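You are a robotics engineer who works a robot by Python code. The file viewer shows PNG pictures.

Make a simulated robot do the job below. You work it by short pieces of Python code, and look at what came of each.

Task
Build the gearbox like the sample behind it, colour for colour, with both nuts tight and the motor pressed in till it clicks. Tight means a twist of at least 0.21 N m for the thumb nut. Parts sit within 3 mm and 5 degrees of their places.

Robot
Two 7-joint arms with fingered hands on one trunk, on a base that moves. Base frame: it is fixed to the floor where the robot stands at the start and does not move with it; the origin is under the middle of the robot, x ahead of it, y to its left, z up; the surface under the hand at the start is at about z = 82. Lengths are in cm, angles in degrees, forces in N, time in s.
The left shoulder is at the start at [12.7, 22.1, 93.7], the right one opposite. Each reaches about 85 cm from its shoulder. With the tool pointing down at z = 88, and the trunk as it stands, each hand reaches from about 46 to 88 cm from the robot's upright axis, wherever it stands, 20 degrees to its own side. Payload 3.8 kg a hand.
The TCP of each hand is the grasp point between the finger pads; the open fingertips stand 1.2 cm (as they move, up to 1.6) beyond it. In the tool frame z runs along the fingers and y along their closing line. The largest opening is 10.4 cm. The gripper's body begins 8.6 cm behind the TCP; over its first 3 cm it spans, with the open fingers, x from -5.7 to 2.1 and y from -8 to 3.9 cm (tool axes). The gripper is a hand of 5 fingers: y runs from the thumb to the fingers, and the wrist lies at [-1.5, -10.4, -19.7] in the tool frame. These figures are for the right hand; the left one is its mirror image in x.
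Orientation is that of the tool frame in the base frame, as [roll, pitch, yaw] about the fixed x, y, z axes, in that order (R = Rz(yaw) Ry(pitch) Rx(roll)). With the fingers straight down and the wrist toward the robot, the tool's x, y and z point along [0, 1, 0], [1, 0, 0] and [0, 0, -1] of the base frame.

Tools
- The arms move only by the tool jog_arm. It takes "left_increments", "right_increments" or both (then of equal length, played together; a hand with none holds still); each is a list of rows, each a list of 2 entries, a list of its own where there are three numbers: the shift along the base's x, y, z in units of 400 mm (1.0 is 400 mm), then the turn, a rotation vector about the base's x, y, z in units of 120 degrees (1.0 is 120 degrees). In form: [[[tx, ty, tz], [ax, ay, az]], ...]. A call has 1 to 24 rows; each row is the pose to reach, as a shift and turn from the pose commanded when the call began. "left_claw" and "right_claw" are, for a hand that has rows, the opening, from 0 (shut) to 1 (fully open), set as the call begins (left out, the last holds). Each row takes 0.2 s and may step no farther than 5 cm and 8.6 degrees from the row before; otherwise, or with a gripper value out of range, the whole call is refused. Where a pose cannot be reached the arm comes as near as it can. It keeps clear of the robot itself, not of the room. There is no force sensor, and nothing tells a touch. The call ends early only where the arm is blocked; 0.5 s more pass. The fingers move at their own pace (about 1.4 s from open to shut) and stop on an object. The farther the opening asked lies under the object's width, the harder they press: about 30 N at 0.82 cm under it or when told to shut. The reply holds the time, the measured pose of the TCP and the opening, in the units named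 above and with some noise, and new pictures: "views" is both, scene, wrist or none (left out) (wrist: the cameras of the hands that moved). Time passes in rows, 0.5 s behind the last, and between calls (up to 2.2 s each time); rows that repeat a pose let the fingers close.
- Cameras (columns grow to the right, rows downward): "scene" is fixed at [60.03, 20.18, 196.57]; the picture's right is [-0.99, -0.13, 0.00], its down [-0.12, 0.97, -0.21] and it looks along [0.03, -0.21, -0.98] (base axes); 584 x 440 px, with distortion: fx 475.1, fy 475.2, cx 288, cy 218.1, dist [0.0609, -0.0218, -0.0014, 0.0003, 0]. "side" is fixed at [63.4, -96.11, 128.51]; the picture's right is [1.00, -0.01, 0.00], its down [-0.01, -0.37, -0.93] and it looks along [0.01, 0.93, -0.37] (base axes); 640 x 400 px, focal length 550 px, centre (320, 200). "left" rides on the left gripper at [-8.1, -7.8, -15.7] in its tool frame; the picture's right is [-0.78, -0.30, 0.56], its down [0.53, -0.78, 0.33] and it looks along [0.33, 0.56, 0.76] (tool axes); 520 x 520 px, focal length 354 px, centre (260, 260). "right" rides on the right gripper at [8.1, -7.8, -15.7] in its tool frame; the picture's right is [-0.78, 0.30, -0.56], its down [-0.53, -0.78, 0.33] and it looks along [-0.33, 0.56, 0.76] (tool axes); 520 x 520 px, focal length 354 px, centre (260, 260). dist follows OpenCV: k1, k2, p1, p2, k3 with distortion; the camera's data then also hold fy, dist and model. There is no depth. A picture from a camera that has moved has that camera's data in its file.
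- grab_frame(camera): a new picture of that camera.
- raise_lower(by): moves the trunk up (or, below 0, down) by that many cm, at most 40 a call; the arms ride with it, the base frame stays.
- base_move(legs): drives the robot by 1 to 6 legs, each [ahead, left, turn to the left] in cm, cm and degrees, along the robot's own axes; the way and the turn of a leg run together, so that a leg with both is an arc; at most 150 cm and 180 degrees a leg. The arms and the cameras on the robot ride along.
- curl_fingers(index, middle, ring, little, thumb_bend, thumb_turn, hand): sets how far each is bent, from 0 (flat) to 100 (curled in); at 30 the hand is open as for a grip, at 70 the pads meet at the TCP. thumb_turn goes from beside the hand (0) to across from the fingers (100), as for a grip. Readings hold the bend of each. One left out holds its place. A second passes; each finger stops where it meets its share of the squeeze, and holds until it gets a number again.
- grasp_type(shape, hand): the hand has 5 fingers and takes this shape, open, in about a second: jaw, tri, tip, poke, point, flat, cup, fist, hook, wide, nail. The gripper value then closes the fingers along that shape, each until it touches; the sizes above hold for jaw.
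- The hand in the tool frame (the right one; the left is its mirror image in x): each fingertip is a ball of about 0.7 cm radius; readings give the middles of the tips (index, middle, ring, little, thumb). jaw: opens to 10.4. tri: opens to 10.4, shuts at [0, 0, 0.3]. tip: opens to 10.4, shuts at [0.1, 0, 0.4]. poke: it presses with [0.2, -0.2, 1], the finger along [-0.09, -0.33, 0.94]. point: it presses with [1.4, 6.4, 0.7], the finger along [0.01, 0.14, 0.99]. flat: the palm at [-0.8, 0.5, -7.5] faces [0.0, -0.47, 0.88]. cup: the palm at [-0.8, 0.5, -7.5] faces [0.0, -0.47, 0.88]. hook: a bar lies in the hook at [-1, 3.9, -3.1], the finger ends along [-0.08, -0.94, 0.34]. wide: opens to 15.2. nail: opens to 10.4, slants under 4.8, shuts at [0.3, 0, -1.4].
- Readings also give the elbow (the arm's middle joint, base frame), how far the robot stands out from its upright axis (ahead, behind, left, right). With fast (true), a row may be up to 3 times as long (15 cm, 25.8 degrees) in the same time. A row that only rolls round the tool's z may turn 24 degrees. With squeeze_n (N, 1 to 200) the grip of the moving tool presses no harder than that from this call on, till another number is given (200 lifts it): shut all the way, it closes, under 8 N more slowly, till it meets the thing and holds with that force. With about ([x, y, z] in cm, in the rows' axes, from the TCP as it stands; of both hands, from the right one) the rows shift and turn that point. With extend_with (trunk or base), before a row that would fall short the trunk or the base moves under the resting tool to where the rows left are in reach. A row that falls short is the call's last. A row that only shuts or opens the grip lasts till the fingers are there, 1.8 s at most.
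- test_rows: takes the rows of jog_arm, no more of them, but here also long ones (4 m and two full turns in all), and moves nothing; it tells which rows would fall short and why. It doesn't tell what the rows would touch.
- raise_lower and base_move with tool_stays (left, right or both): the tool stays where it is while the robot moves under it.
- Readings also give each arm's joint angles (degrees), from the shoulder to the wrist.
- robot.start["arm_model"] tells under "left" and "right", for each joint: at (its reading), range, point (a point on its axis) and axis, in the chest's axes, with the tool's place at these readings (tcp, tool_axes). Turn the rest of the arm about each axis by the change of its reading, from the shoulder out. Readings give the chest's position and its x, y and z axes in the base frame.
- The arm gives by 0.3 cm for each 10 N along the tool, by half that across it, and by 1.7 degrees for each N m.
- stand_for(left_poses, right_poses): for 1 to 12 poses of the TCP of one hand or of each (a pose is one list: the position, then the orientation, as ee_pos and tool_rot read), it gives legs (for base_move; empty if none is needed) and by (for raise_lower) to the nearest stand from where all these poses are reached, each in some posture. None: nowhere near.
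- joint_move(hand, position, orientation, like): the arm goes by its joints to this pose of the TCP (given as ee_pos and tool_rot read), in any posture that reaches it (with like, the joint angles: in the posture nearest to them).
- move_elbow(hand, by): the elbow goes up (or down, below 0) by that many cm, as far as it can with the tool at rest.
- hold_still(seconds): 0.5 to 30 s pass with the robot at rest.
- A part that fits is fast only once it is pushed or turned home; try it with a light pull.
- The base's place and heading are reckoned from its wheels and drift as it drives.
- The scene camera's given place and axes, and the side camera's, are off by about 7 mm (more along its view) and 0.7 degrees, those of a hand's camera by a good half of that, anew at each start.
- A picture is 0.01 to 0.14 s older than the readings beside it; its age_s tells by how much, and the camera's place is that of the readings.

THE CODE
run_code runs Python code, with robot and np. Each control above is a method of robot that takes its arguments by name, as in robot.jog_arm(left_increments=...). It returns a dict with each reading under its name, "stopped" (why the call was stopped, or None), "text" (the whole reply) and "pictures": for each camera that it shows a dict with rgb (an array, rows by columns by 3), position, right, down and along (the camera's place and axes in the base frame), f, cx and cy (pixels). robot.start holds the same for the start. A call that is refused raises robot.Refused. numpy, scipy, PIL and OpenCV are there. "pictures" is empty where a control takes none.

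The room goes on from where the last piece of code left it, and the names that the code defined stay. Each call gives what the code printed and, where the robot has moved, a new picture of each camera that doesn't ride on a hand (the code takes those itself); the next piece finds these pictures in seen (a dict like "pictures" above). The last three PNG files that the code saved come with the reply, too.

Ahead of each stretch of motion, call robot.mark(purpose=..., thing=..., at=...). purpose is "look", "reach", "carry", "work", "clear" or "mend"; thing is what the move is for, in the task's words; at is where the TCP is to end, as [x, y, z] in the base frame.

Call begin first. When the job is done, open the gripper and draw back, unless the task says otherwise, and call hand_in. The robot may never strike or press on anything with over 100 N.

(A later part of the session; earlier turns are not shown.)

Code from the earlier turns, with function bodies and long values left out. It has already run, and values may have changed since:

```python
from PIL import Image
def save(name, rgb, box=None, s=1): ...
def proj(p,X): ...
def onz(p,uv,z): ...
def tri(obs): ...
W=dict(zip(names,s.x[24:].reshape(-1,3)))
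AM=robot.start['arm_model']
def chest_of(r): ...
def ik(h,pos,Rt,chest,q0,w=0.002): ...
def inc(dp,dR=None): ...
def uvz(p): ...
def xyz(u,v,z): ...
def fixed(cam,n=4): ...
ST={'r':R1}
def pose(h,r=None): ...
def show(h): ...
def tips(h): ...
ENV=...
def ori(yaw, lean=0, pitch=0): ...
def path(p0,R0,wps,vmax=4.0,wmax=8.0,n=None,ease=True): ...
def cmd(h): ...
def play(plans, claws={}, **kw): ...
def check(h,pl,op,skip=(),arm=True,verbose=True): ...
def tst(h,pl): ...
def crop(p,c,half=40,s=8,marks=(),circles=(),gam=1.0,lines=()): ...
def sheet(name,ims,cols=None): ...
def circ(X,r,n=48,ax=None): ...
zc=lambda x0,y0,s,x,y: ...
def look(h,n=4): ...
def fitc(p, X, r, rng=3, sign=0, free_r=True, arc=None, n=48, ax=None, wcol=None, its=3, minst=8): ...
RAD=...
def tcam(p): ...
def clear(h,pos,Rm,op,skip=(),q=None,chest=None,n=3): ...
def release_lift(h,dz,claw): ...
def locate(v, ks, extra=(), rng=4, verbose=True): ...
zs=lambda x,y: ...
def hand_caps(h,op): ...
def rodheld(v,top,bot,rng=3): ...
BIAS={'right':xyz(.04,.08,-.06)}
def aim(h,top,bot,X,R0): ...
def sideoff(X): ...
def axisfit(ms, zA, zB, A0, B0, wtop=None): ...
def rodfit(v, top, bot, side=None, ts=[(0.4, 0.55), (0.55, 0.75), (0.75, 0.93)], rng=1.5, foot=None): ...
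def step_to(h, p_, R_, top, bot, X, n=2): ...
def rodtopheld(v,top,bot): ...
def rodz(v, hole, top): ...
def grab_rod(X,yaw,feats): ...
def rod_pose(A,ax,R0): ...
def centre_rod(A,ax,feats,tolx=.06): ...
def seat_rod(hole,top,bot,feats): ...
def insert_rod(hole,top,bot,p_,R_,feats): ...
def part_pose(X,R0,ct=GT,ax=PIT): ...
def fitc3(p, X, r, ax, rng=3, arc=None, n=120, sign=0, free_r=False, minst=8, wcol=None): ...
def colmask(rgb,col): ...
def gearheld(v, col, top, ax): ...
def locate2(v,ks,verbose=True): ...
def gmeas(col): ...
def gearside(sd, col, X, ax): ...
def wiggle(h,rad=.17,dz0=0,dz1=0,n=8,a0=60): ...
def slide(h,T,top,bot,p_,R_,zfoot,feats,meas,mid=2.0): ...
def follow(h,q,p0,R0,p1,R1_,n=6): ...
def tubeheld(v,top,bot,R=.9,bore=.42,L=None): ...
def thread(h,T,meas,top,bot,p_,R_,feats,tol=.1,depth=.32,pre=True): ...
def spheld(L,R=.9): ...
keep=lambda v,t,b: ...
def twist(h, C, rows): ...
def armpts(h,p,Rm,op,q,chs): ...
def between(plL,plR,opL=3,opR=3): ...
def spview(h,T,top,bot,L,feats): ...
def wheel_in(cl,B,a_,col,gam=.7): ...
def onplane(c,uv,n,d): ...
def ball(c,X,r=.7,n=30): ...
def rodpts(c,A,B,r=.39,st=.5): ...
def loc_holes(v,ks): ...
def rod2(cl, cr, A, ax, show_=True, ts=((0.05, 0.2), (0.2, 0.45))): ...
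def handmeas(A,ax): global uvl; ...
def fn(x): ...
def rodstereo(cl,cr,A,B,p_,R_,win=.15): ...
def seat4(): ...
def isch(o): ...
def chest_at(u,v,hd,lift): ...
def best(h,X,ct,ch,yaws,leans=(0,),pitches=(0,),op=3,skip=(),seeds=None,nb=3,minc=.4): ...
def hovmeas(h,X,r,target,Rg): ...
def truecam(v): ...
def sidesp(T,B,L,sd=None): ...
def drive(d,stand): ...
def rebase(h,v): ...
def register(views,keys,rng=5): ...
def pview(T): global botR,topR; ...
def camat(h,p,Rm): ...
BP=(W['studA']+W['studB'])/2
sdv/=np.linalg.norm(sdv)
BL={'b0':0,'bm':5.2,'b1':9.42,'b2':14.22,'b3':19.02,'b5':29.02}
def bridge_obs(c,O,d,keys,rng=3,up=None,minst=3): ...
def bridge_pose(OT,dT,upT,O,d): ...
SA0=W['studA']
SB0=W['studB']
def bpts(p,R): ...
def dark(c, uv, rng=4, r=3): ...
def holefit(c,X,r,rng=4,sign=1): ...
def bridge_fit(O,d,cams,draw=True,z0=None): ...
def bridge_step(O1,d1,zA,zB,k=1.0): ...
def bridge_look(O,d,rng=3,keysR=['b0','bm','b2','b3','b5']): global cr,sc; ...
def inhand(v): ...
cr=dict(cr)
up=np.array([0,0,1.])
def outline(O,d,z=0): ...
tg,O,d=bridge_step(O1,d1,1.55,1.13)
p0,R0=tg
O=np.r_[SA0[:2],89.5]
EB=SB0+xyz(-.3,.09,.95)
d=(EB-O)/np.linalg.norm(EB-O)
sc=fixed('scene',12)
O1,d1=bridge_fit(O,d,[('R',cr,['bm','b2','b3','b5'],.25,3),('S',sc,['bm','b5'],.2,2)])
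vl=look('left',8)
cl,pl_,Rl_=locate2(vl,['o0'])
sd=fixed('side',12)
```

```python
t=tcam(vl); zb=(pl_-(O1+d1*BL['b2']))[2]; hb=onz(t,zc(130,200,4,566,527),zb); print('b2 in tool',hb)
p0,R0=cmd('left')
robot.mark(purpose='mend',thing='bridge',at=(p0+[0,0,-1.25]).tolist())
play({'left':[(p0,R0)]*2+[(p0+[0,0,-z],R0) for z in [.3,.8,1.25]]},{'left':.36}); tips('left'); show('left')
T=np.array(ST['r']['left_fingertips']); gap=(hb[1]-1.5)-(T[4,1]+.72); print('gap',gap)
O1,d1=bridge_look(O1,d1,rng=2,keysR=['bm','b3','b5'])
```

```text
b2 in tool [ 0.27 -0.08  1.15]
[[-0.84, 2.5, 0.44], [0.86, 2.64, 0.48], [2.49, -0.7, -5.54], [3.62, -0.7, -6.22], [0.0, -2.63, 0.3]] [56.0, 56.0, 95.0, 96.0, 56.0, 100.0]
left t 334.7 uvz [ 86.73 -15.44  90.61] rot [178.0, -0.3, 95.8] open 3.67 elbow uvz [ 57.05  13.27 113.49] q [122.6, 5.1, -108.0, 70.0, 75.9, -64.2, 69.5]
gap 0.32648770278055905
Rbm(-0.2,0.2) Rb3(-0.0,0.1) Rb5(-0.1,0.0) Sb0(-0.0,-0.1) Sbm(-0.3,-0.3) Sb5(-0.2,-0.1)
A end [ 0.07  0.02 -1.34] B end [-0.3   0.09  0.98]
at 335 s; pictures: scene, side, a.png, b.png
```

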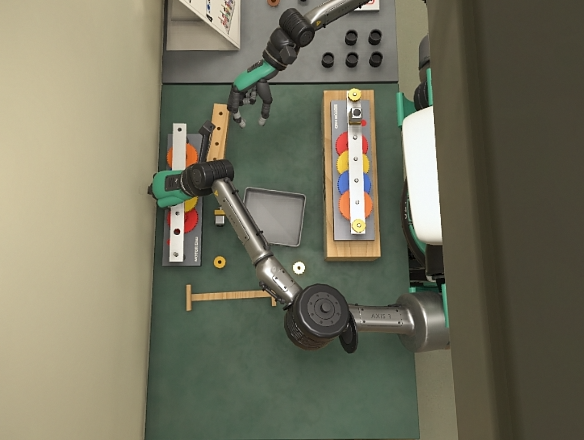

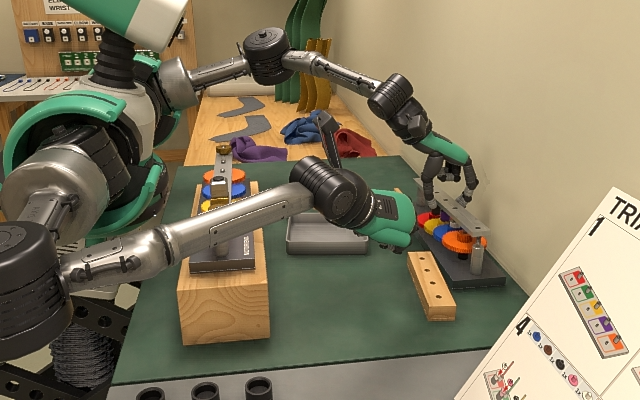

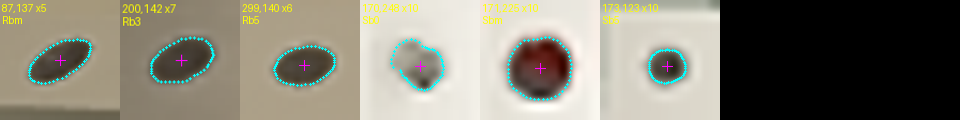

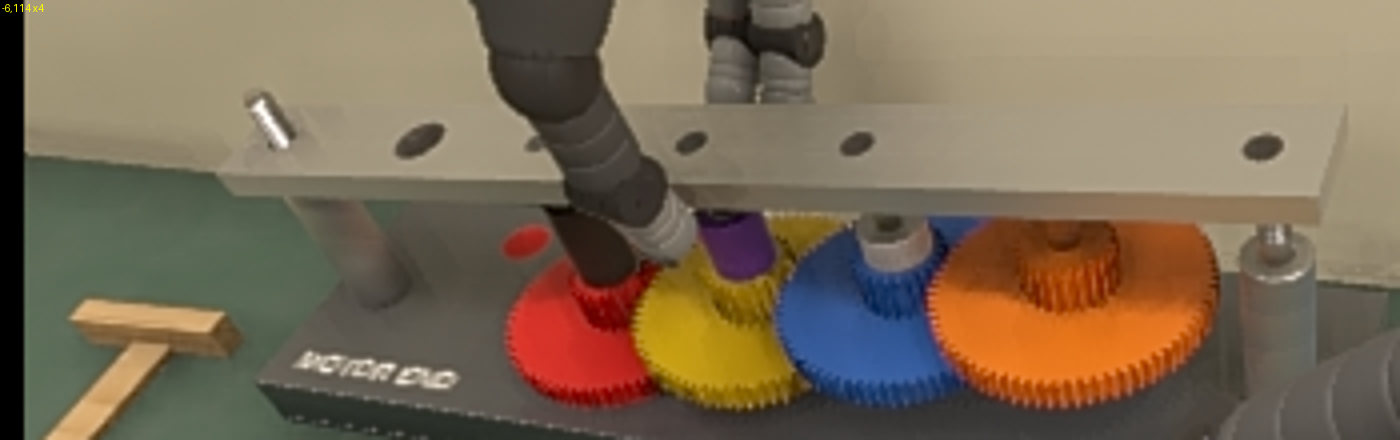

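```python
def b5now():
    cr['rgb']=look('right',6)['rgb']; uv=dark(cr,proj(cr,O1+d1*29.02)[0],4); X=onz(cr,uv,SB0[2]+.97); f=fitc(cr,X,.43,rng=2,sign=1,minst=3)
    return uvz(f['X']-SB0),(f['rms']<.3 and abs(f['r']-.43)<.06 and f['n']>35)
p0,R0=cmd('left')
play({'left':[(p0+xyz(u,0,0),R0) for u in [.2,.32,.4,.47]]})
for it in range(4):
    e,ok=b5now(); print(e,ok)
    if not ok or e[0]>-.03: break
    p0,R0=cmd('left'); s_=min(.16,-e[0]/2+.05); play({'left':[(p0+xyz(s_*k,0,0),R0) for k in [.5,1]]})
cr['rgb']=look('right',8)['rgb']; sheet('b.png',[crop(cr,proj(cr,BP)[0]+[10,10],(175,55),4,[],[],.8)]); show('left')
```

```text
[-0.24  0.09  0.97] True
[-1.19 -0.32  0.97] False
left t 337.0 uvz [ 87.36 -15.44  90.57] rot [178.0, -0.3, 95.8] open 3.68 elbow uvz [ 56.95  12.67 113.7 ] q [121.4, 4.4, -108.3, 67.8, 76.1, -63.4, 68.3]
at 337 s; pictures: scene, side, b.png
```

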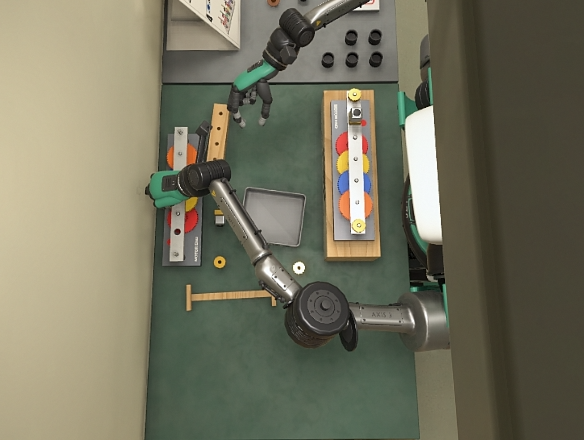

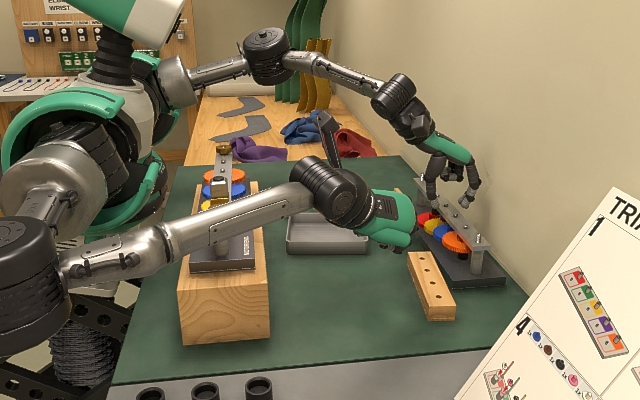

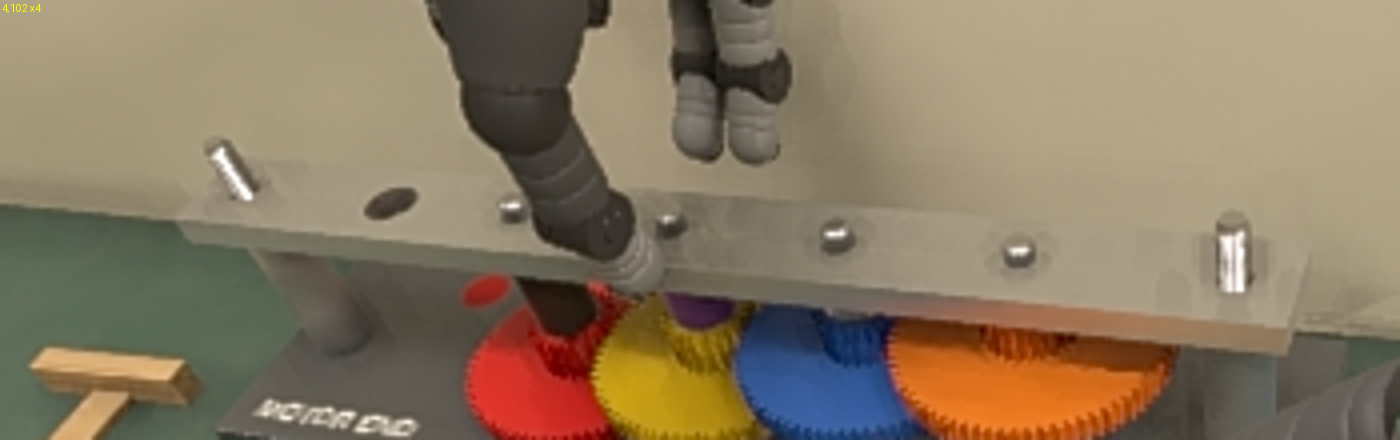

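```python
Ob=np.r_[SA0[:2],89.45]; f=holefit(cr,Ob+sdv*5.2,.75,3); sc=fixed('scene',12); f2=holefit(sc,Ob+sdv*5.2,.75,2)
X,res=tri([(cr,f['uv']),(sc,f2['uv'])]); print('motor hole',uvz(X),res,uvz(f['X']))
sd=fixed('side',12)
def outline(O,d,z=0):
    sv=np.cross(up,d); return [O+d*a+sv*b-up*z for a,b in [(-1.5,-1.5),(30.5,-1.5),(30.5,1.5),(-1.5,1.5),(-1.5,-1.5)]]
sheet('a.png',[crop(cr,proj(cr,BP)[0]+[10,10],(175,55),4,[],[],.8,lines=[proj(cr,outline(Ob,sdv))]),crop(sd,proj(sd,SB0)[0]+[0,8],(40,25),10,[],[],.8,lines=[proj(sd,outline(Ob,sdv))])],1)
ENV['bridge']=(85.35,88.45,-31.2,.9,88.65,89.47)
chs=chest_of(ST['r']); NT=np.array([0,-.02,.1])
G2,R2=part_pose(W['nut2'],ori(-75),NT); G1,R1=part_pose(W['nut1'],ori(-25),NT); G2=G2-BIAS['left']; G1=G1-BIAS['right']
p0,R0=cmd('left'); plL=path(p0,R0,[(p0+xyz(-.3,0,2.2),R0),(xyz(80,-8,95),ori(-15)),(G2+xyz(2,1.5,7),ori(-68)),(G2+[0,0,2],R2)],vmax=3.8)
p0,R0=cmd('right'); plR=[(p0,R0)]*5+path(p0,R0,[(xyz(74,-16,95),ori(-12,18)),(G1+xyz(-.5,-1.5,7),R1),(G1+[0,0,2],R1)],vmax=3.8)
check('left',plL,4.1); check('right',plR,4.1); between(plL+[(G2,R2)]*9,plR+[(G1,R1)],4.1,4.1); print(len(plL),len(plR)); tst('left',plL+[(G2,R2)]); tst('right',plR+[(G1,R1)])
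print(clear('left',G2,R2,4.1,('nut2','table')),clear('right',G1,R1,4.1,('nut1','table')))
```

```text
motor hole [86.95 -5.85 89.49] [array([-0.4,  0.3]), array([-0.2, -0.1])] [87.06 -5.8  89.45]
rows 14 ik err 0.0 q end [ 118.   74. -107.  136.  101.  -47.  -18.] worst [(1.42, 'wall', 'middle', 0), (1.43, 'tray', 'index', 13), (2.74, 'tray', 'index', 12)]
rows 16 ik err 0.0 q end [ 120.   -3. -110.   79. -108.   84.  -71.] worst [(1.19, 'plate', 'index', 15), (2.47, 'smotor', 'upper', 14), (3.2, 'smotor', 'upper', 13)]
between arms (3.3, 'wrist', 'wrist', 16)
14 16
every row is in reach
right hand would fall short: row 11, 12, 13, 14, 15, 16, 17 (row 11: the arm would meet the other arm; short by 3.2 cm and 5.0 degrees; another posture of the arm reaches the last pose; with extend_with the robot looks for a place from which the rows are in reach)
[(0.64, 'tray', 'middle'), (3.9, 'rest', 'ring'), (4.43, 'block', 'index')] [(0.36, 'plate', 'index'), (2.56, 'tray', 'ring'), (3.01, 'rest', 'thumb')]
at 337 s; pictures: scene, side, a.png
```

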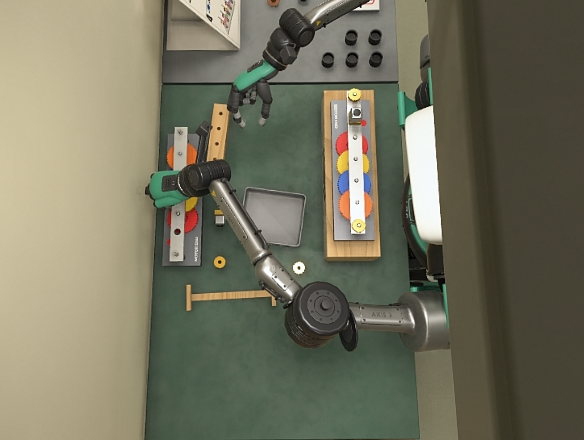

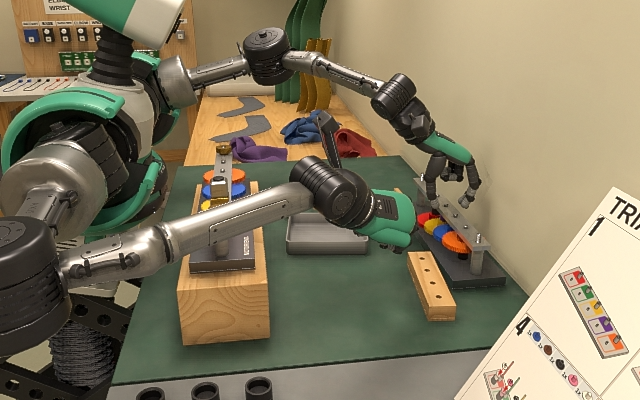

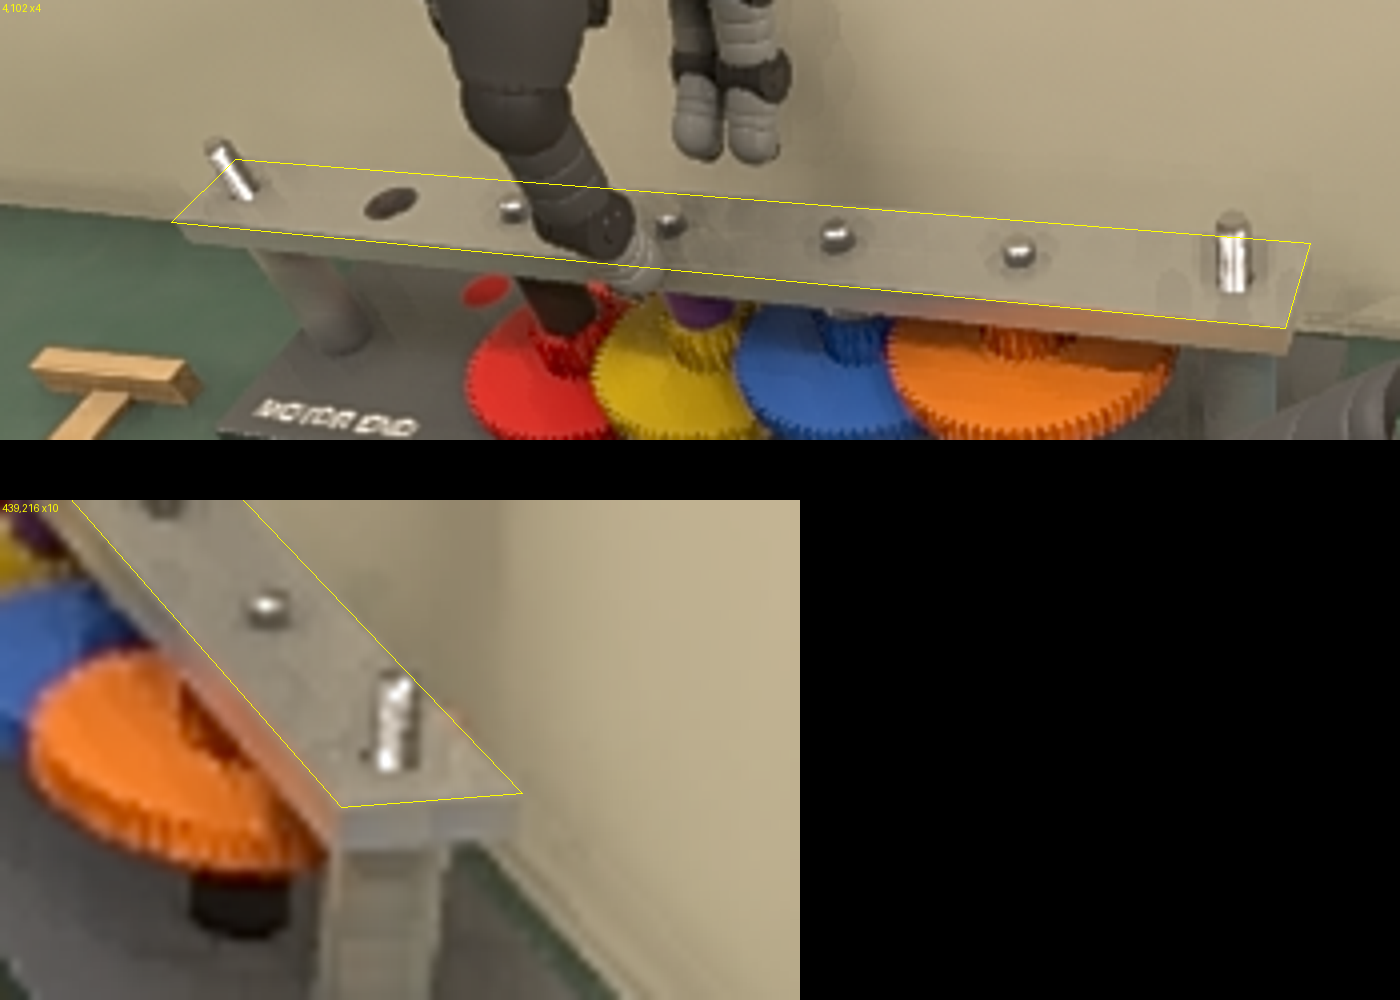

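```python
import inspect
sc=fixed('scene',4); sd=fixed('side',4); vl=look('left',4); vr=look('right',4)
save('a.png',sc['rgb'],s=2.5); save('b.png',sd['rgb'],s=2.4)
sheet('c.png',[Image.fromarray(np.clip(v['rgb'],0,255).astype(np.uint8)).resize((780,780),Image.LANCZOS) for v in (vl,vr)])
show('left'); show('right')
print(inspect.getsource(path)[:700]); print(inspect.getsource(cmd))
for k in ['plate','bridge','nut1','nut2','motor','tray','rest','holder','studA','postA','smotor','wall']: print(k,ENV[k])
```

```text
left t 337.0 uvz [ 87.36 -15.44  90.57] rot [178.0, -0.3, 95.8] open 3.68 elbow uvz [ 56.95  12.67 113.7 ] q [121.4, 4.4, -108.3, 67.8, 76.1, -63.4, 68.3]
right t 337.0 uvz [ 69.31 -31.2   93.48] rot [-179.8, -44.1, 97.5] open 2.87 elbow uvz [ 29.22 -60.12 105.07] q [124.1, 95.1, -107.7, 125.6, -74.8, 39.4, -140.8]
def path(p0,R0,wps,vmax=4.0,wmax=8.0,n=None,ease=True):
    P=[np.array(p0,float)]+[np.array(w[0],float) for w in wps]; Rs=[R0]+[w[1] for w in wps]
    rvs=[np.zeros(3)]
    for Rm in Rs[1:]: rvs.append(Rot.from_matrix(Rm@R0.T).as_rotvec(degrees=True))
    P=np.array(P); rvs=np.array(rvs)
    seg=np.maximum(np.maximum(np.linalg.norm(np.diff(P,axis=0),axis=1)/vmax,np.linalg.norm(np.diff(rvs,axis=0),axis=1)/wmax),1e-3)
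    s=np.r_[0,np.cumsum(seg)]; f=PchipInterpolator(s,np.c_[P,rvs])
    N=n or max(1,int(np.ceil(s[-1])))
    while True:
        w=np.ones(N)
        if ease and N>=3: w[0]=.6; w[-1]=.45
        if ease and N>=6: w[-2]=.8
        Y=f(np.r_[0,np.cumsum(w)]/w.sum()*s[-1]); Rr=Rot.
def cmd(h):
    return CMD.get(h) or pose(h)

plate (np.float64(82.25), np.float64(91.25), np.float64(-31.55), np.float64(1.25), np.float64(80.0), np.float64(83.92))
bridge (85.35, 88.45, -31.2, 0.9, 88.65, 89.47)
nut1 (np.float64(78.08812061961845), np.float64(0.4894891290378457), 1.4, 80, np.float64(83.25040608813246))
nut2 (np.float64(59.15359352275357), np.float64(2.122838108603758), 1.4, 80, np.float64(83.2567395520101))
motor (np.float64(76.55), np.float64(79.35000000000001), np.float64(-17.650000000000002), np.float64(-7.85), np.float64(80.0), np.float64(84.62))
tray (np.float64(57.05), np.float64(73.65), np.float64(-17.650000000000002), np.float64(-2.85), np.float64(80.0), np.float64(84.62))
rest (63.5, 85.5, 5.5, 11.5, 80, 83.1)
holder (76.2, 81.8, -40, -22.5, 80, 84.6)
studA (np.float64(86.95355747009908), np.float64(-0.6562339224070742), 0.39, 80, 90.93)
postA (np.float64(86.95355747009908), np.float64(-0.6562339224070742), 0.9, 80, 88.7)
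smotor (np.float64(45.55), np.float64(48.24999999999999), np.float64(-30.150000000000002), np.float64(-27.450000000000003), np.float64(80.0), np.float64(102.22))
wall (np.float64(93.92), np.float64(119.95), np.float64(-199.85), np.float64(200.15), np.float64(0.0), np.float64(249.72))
at 337 s; pictures: a.png, b.png, c.png
```

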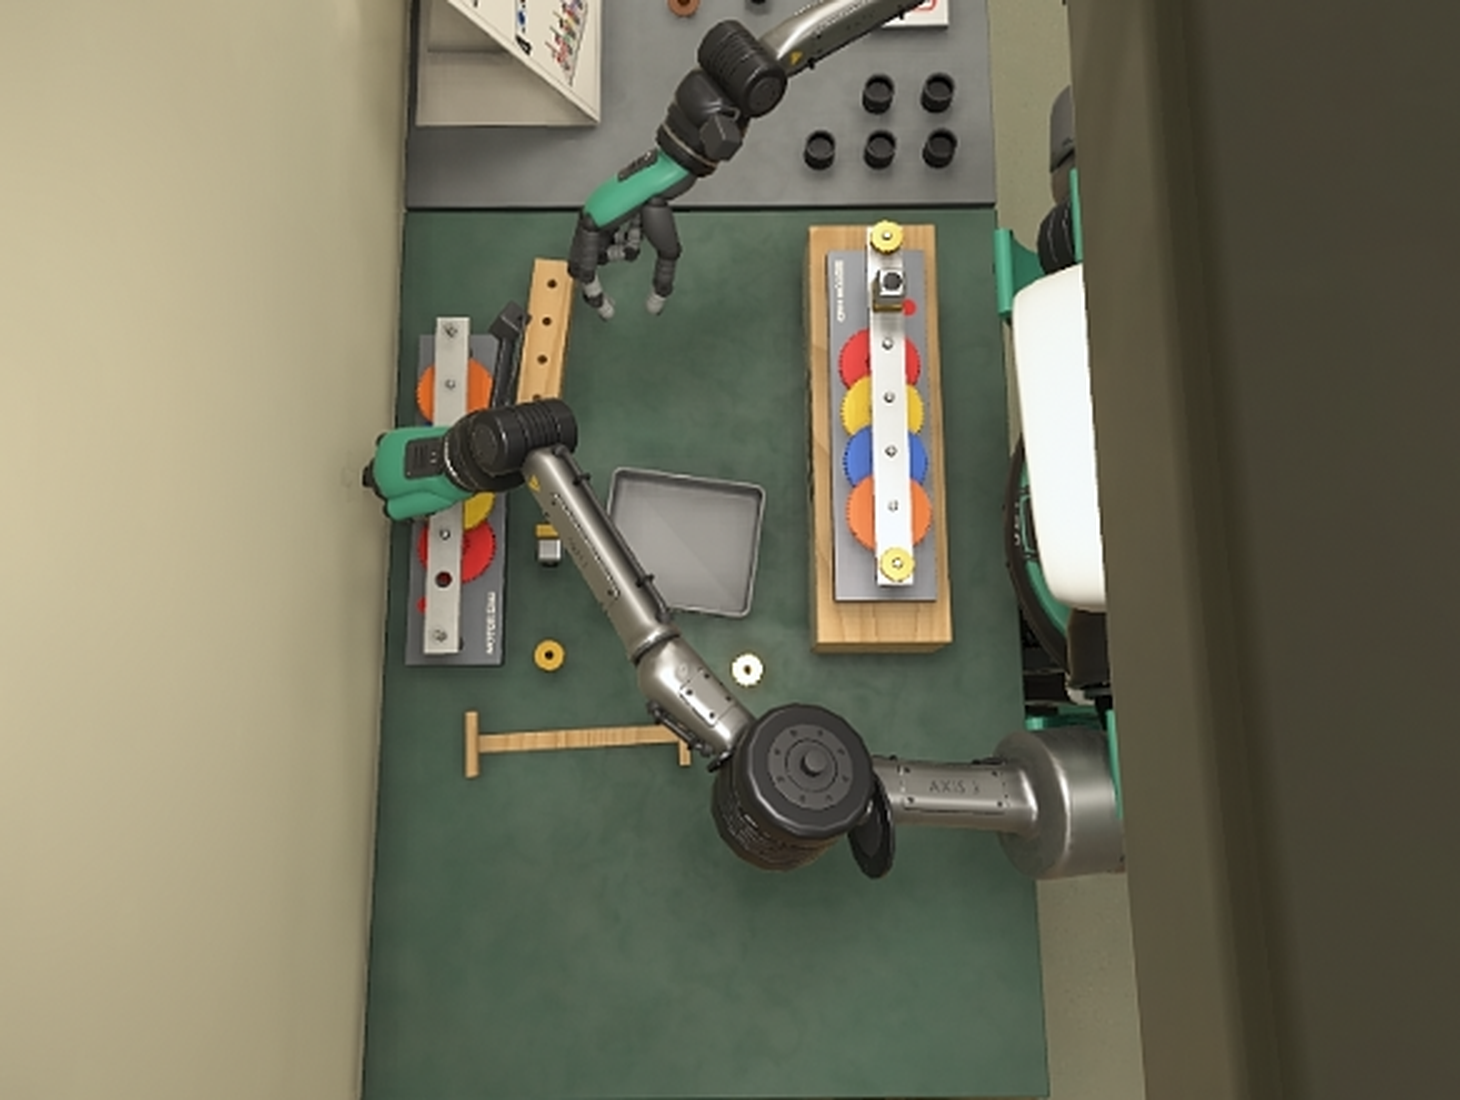

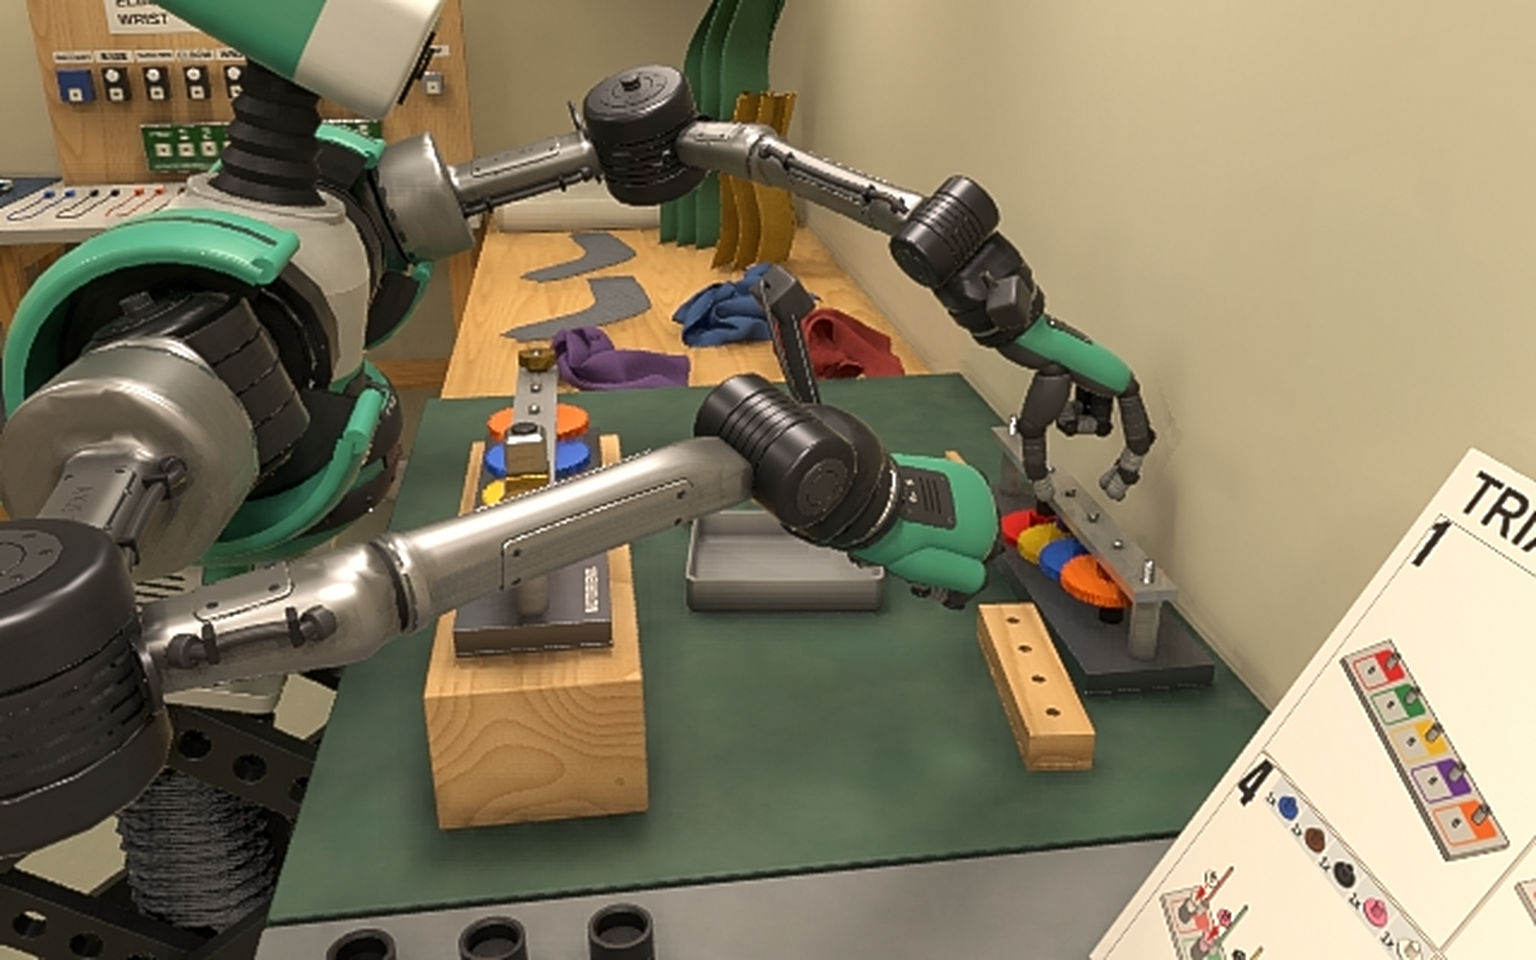

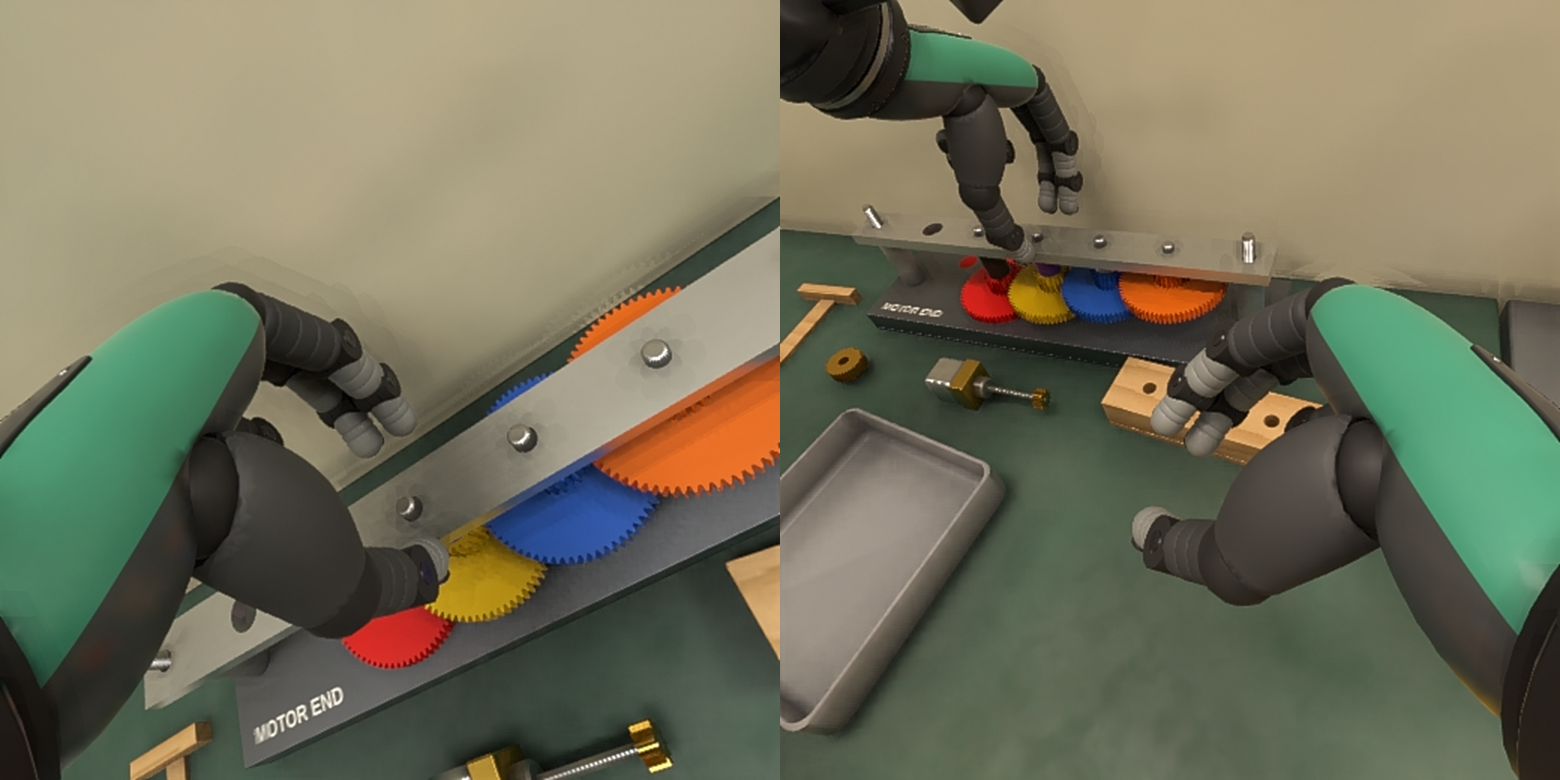

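```python
print({k:np.round(uvz(v),2).tolist() for k,v in W.items()}); print(RAD)
```

```text
{'h1': [86.92, -10.05, 83.88], 'h2': [86.9, -14.85, 83.88], 'h3': [86.88, -19.65, 83.88], 'h4': [86.84, -24.44, 83.88], 'dot': [89.79, -4.36, 83.89], 'studA': [86.95, -0.66, 90.93], 'studB': [86.87, -29.65, 90.94], 's1': [77.3, -25.74, 89.97], 's2': [77.38, -29.73, 89.96], 's3': [77.48, -33.73, 89.96], 's4': [77.66, -37.73, 89.96], 'red': [67.59, -28.67, 83.85], 'yel': [61.42, -40.14, 83.86], 'blue': [87.3, -40.51, 83.85], 'ora': [38.51, 23.07, 83.85], 'post1': [70.99, -37.94, 86.65], 'post2': [37.11, -39.73, 86.65], 'blk1': [57.85, -24.44, 84.6], 'pur1': [58.07, -30.05, 83.68], 'pur2': [37.85, -22.15, 83.67], 'blk2': [77.39, -4.78, 84.59], 'wh1': [70.45, 2.54, 82.74], 'nut1': [78.05, 0.53, 83.27], 'nut2': [59.13, 2.15, 83.28], 'b0': [60.74, 7.79, 83.88], 'bm': [65.95, 7.98, 83.88], 'b1': [70.16, 8.16, 83.88], 'b2': [74.97, 8.34, 83.88], 'b3': [79.76, 8.51, 83.88], 'b5': [89.76, 8.92, 83.88], 'snutA': [46.75, -34.01, 99.95], 'snutB': [46.96, -4.96, 99.95], 'sdot': [43.96, -30.26, 92.91], 'wh2': [51.24, -42.59, 83.04], 'post2b': [34.86, -30.63, 86.65], 'spc': [42.25, -35.9, 92.89], 's2n': [78.98, -29.4, 89.96], 's3n': [78.58, -33.36, 89.96], 's4n': [78.13, -36.86, 89.96], 't1': [86.92, -10.08, 89.99], 't2': [86.9, -14.87, 89.99], 't3': [86.87, -19.67, 89.99], 't4': [86.84, -24.44, 89.99], 'o0': [79.4, -24.75, 84.52], 'o1': [78.95, -28.72, 84.52], 'o2': [78.55, -32.7, 84.48], 'o3': [78.07, -36.66, 84.51]}
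{'h1': 0.395, 'h2': 0.395, 'h3': 0.395, 'h4': 0.395, 'dot': 0.83, 'sdot': 0.9, 'red': 0.42, 'yel': 0.42, 'blue': 0.42, 'ora': 0.42, 'post1': 0.44, 'blk1': 0.42, 'blk2': 0.42, 'pur1': 0.43, 'pur2': 0.42, 'wh1': 0.42, 'wh2': 0.42, 'nut1': 0.42, 'nut2': 0.42, 'b0': 0.43, 'b1': 0.43, 'b2': 0.43, 'b3': 0.43, 'b5': 0.43, 'bm': 0.75, 'o0': np.float64(0.45169532848780736), 'o1': np.float64(0.4456914171232272), 'o2': np.float64(0.44480206914857806), 'o3': np.float64(0.44044066374222823)}
at 337 s; pictures: none, as the robot has not moved
```

```python
tips('left'); tips('right')
chs=chest_of(ST['r']); qL=np.array(ST['r']['left_joint angles']); qR=np.array(ST['r']['right_joint angles'])
NT=np.array([0,-.02,.1])
for y in range(-60,100,15):
    print('R',y,best('right',W['nut1'],NT,chs,[y],op=4.0,skip=('nut1','table'),seeds=[qR,[125,50,-112,95,-105,60,-120]],minc=0,nb=1))
for y in range(-105,100,15):
    print('L',y,best('left',W['nut2'],NT,chs,[y],op=4.0,skip=('nut2','table'),seeds=[qL,[120,70,-100,125,90,-80,0]],minc=0,nb=1))
print(AM['left']['range'],AM['right']['range'])
```

```text
[[-0.84, 2.5, 0.44], [0.86, 2.64, 0.48], [2.49, -0.7, -5.54], [3.62, -0.7, -6.22], [0.0, -2.63, 0.3]] [56.0, 56.0, 95.0, 96.0, 56.0, 100.0]
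[[0.9, 2.13, 0.34], [-0.73, 2.13, 0.47], [-2.47, -0.72, -5.53], [-3.58, -0.84, -6.17], [0.04, -2.16, 0.24]] [59.0, 59.0, 95.0, 96.0, 58.0, 100.0]
R -60 [(12.8, -60, 0, 0, (1.07, 'plate', 'index'), np.float64(58.3), [119, -20, -121, 52, -86, 94, -53])]
R -45 [(14.6, -45, 0, 0, (0.56, 'plate', 'index'), np.float64(55.6), [122, -14, -119, 65, -92, 87, -60])]
R -30 [(17.6, -30, 0, 0, (0.26, 'plate', 'index'), np.float64(53.0), [123, -8, -117, 75, -99, 80, -67])]
R -15 [(15.2, -15, 0, 0, (0.02, 'plate', 'middle'), np.float64(50.7), [122, -1, -115, 82, -106, 73, -77])]
R 0 []
R 15 []
R 30 []
R 45 [(23.2, 45, 0, 0, (0.82, 'plate', 'middle'), np.float64(48.7), [117, 16, -110, 88, -98, 41, -145])]
R 60 []
R 75 []
R 90 []
L -105 [(16.7, -105, 0, 0, (0.17, 'tray', 'middle'), np.float64(34.6), [102, 65, -93, 124, 116, -62, -54])]
L -90 [(16.9, -90, 0, 0, (0.25, 'tray', 'middle'), np.float64(31.9), [108, 69, -100, 130, 109, -53, -38])]
L -75 [(14.4, -75, 0, 0, (0.58, 'tray', 'middle'), np.float64(29.2), [115, 72, -107, 135, 97, -47, -16])]
L -60 [(12.7, -60, 0, 0, (0.95, 'tray', 'index'), np.float64(26.6), [122, 73, -114, 141, 82, -45, 9])]
L -45 []
L -30 []
L -15 []
L 0 []
L 15 []
L 30 []
L 45 []
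L 60 [(18.5, 60, 0, 0, (0.7, 'snutB', 'wrist'), np.float64(30.9), [141, 20, -124, 132, 92, -89, 160])]
L 75 [(13.7, 75, 0, 0, (0.96, 'tray', 'thumb'), np.float64(33.6), [145, 14, -128, 126, 105, -85, 168])]
L 90 [(9.0, 90, 0, 0, (0.9, 'tray', 'thumb'), np.float64(36.1), [151, 7, -134, 120, 119, -80, 172])]
[[-66.0, 170.0], [-23.0, 147.0], [-147.0, 147.0], [2.0, 144.0], [-164.0, 164.0], [-115.0, 115.0], [-172.0, 172.0]] [[-66.0, 170.0], [-23.0, 147.0], [-147.0, 147.0], [2.0, 144.0], [-164.0, 164.0], [-115.0, 115.0], [-172.0, 172.0]]
at 337 s; pictures: none, as the robot has not moved
```

```python
R1=ori(45); G1=W['nut1']+xyz(0,.08,0)-R1@NT+[0,0,.15]
R2=ori(-70); G2=W['nut2']+xyz(0,.08,0)-R2@NT+[0,0,.15]
print(uvz(G1),uvz(G2))
pL,RL=cmd('left'); pR,RR=cmd('right')
plL=path(pL,RL,[(pL+xyz(-.6,.3,2.2),RL),(xyz(79,-6,94.5),ori(-25)),(xyz(63,1.5,90),ori(-66)),(G2+[0,0,2.2],R2)],vmax=3.6)
plR=path(pR,RR,[(xyz(72,-24,94.5),ori(8,26)),(xyz(76.5,-8,91.5),ori(35,3)),(G1+xyz(-.2,-.6,3.8),ori(44)),(G1+[0,0,2.2],R1)],vmax=3.6,n=len(plL)+1)
print(len(plL),len(plR))
check('left',plL,4.0,skip=('bridge','t2','t3'));check('left',plL[1:],4.0); check('right',plR,4.0); between(plL,plR,4,4)
q=qR.copy()
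for i,(p,Rm) in enumerate(plR):
    q,e=ik('right',p,Rm,chs,q); print(i,uvz(p),np.round(q),clear('right',p,Rm,4,(),q,chs,2))
def tst2(pl):
    a={}
    N=max(len(v) for v in pl.values())
    for h,v in pl.items():
        v=v+[v[-1]]*(N-len(v)); p0,R0=cmd(h); a[h+'_increments']=[inc(p-p0,Rm@R0.T) for p,Rm in v[:24]]
    t=robot.test_rows(**a); print(t['text'][:700]); return t
t=tst2({'left':plL,'right':plR})
```

```text
[78.06  0.62 83.52] [59.14  2.21 83.53]
13 14
rows 13 ik err 0.0 q end [ 118.   73. -106.  138.   96.  -49.   -9.] worst [(1.65, 'tray', 'index', 12), (1.66, 'wall', 'middle', 0), (2.2, 'tray', 'index', 11)]
rows 12 ik err 0.0 q end [ 118.   73. -106.  138.   96.  -49.   -9.] worst [(1.65, 'tray', 'index', 11), (2.2, 'tray', 'index', 10), (2.69, 't2', 'index', 0)]
rows 14 ik err 0.0 q end [ 117.   17. -106.   88.  -97.   45. -147.] worst [(1.52, 'plate', 'middle', 13), (2.46, 'plate', 'middle', 12), (3.23, 'smotor', 'upper', 11)]
between arms (4.8, 'ring', 'cam', 13)
0 [ 69.99 -29.73  93.83] [ 125.   91. -107.  126.  -80.   41. -136.] [(8.31, 'holder', 'middle'), (10.34, 'table', 'middle')]
1 [ 70.8  -27.53  94.25] [ 126.   84. -106.  125.  -86.   45. -131.] [(8.47, 'holder', 'middle'), (10.51, 'smotor', 'upper')]
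2 [ 71.6  -25.22  94.47] [ 127.   77. -106.  124.  -89.   48. -128.] [(8.53, 'holder', 'middle'), (10.05, 'g4', 'middle')]
3 [ 72.39 -22.78  94.47] [ 128.   70. -105.  122.  -91.   50. -126.] [(8.45, 'holder', 'middle'), (9.53, 'g4', 'middle')]
4 [ 73.22 -20.17  94.24] [ 128.   63. -105.  119.  -93.   51. -127.] [(8.53, 'holder', 'middle'), (8.57, 'motor', 'middle')]
5 [ 74.07 -17.43  93.82] [ 128.   56. -105.  116.  -94.   52. -129.] [(7.85, 'motor', 'middle'), (8.1, 'bridge', 'middle')]
6 [ 74.89 -14.64  93.25] [ 127.   48. -105.  112.  -94.   52. -132.] [(7.19, 'bridge', 'middle'), (7.33, 'motor', 'middle')]
7 [ 75.64 -11.86  92.57] [ 126.   42. -105.  108.  -95.   52. -135.] [(6.3, 'bridge', 'middle'), (6.7, 'motor', 'middle')]
8 [76.27 -9.15 91.83] [ 125.   36. -105.  104.  -95.   51. -139.] [(5.47, 'bridge', 'middle'), (5.99, 'motor', 'middle')]
9 [76.77 -6.46 91.02] [ 124.   31. -105.  101.  -95.   51. -141.] [(4.73, 'bridge', 'middle'), (5.23, 'smotor', 'upper')]
10 [77.23 -3.59 89.92] [ 122.   25. -105.   96.  -95.   49. -143.] [(3.99, 'bridge', 'middle'), (4.23, 'smotor', 'upper')]
11 [77.64 -1.09 88.46] [ 120.   21. -105.   92.  -96.   48. -145.] [(3.23, 'smotor', 'upper'), (3.3, 'bridge', 'middle')]
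12 [77.91  0.21 86.98] [ 118.   18. -105.   89.  -96.   47. -146.] [(2.46, 'plate', 'middle'), (2.53, 'smotor', 'upper')]
13 [78.06  0.62 85.72] [ 117.   17. -106.   88.  -97.   45. -147.] [(1.52, 'plate', 'middle'), (1.78, 'nut1', 'middle')]
every row is in reach
left fingertips at the last pose, as now bent (base frame): [[58.7, 7.0, 85.3], [60.3, 7.7, 85.3], [60.3, 11.4, 91.2], [61.2, 12.0, 91.9], [57.1, 12.0, 85.4]]
right fingertips at the last pose, as now bent (base frame): [[77.8, 12.8, 85.3], [79.1, 11.8, 85.3], [78.8, 8.5, 91.2], [79.6, 7.8, 91.9], [75.9, 8.9, 85.4]]
at 337 s; pictures: scene, side
```

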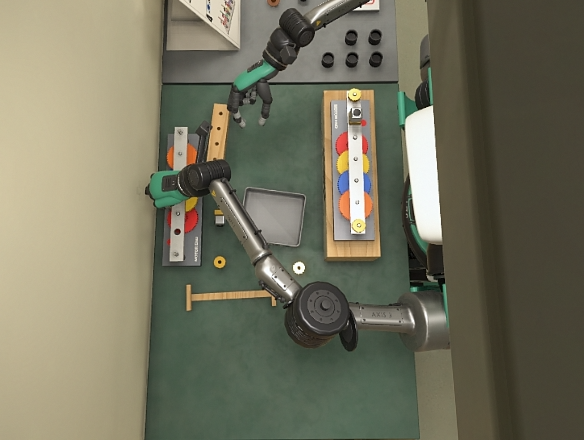

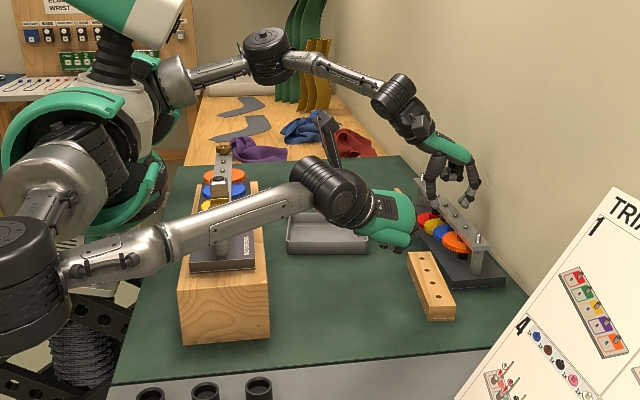

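```python
plL=path(pL,RL,[(pL+xyz(-.6,.3,2.2),RL),(xyz(79,-6,94.5),ori(-25)),(xyz(63,1.5,90),ori(-66)),(G2+[0,0,2.8],R2)],vmax=3.6)
plR=path(pR,RR,[(xyz(72,-24,94.5),ori(8,26)),(xyz(76.5,-8,92),ori(35,3)),(G1+xyz(-.2,-.6,4.2),R1)],vmax=3.6,n=len(plL))
check('right',plR,4.0); between(plL,plR,4,4)
robot.mark(purpose='reach',thing='thumb nuts',at=[float(x) for x in G1])
r=play({'left':plL,'right':plR},{'left':.41,'right':.41})
show('left'); show('right')
chs=chest_of(ST['r']); qR=np.array(ST['r']['right_joint angles']); qL=np.array(ST['r']['left_joint angles'])
print(clear('right',*pose('right'),4,(),qR,chs)); print(clear('left',*pose('left'),4,(),qL,chs))
vL,cL,fL,ptL,RmL=hovmeas('left',W['nut2'],.42,G2,R2)
vR,cR,fR,ptR,RmR=hovmeas('right',W['nut1'],.42,G1,R1)
sheet('a.png',[Image.fromarray(np.clip(v['rgb'],0,255).astype(np.uint8)).resize((780,780),Image.LANCZOS) for v in (vL,vR)])
sheet('b.png',[crop(c,f['uv'],45,8,[f['uv']],[f['pts'],proj(c,circ(f['X'],1.4,40))],.7) for c,f in((cL,fL),(cR,fR))])
```

```text
rows 13 ik err 0.0 q end [ 119.   19. -105.   90.  -95.   47. -148.] worst [(2.71, 'smotor', 'upper', 12), (3.19, 'smotor', 'upper', 11), (3.85, 'bridge', 'middle', 10)]
between arms (4.7, 'cam', 'cam', 5)
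left t 340.5 uvz [59.14  1.83 85.99] rot [179.8, 0.1, 27.7] open 4.08 elbow uvz [ 40.16  40.59 107.66] q [119.5, 72.6, -104.7, 137.5, 97.5, -49.5, -7.7]
right t 340.5 uvz [77.74 -0.25 87.74] rot [-180.0, -0.2, 142.4] open 4.24 elbow uvz [ 56.8 -38.  111.9] q [118.7, 19.6, -103.7, 90.5, -95.3, 48.1, -148.0]
[(2.55, 'smotor', 'upper'), (2.92, 'tray', 'thumb'), (3.19, 'plate', 'middle')]
[(1.42, 'tray', 'index'), (1.93, 'nut2', 'thumb'), (2.96, 'table', 'middle')]
part [58.99  2.09 83.28] was [59.13  2.15 83.28] r 0.383 rms 0.24 tcp-cmd [ 0.05 -0.17 -0.23]
part [78.    0.39 83.27] was [78.05  0.53 83.27] r 0.428 rms 0.1 tcp-cmd [-0.12 -0.04  0.08]
at 341 s; pictures: scene, side, a.png, b.png
```

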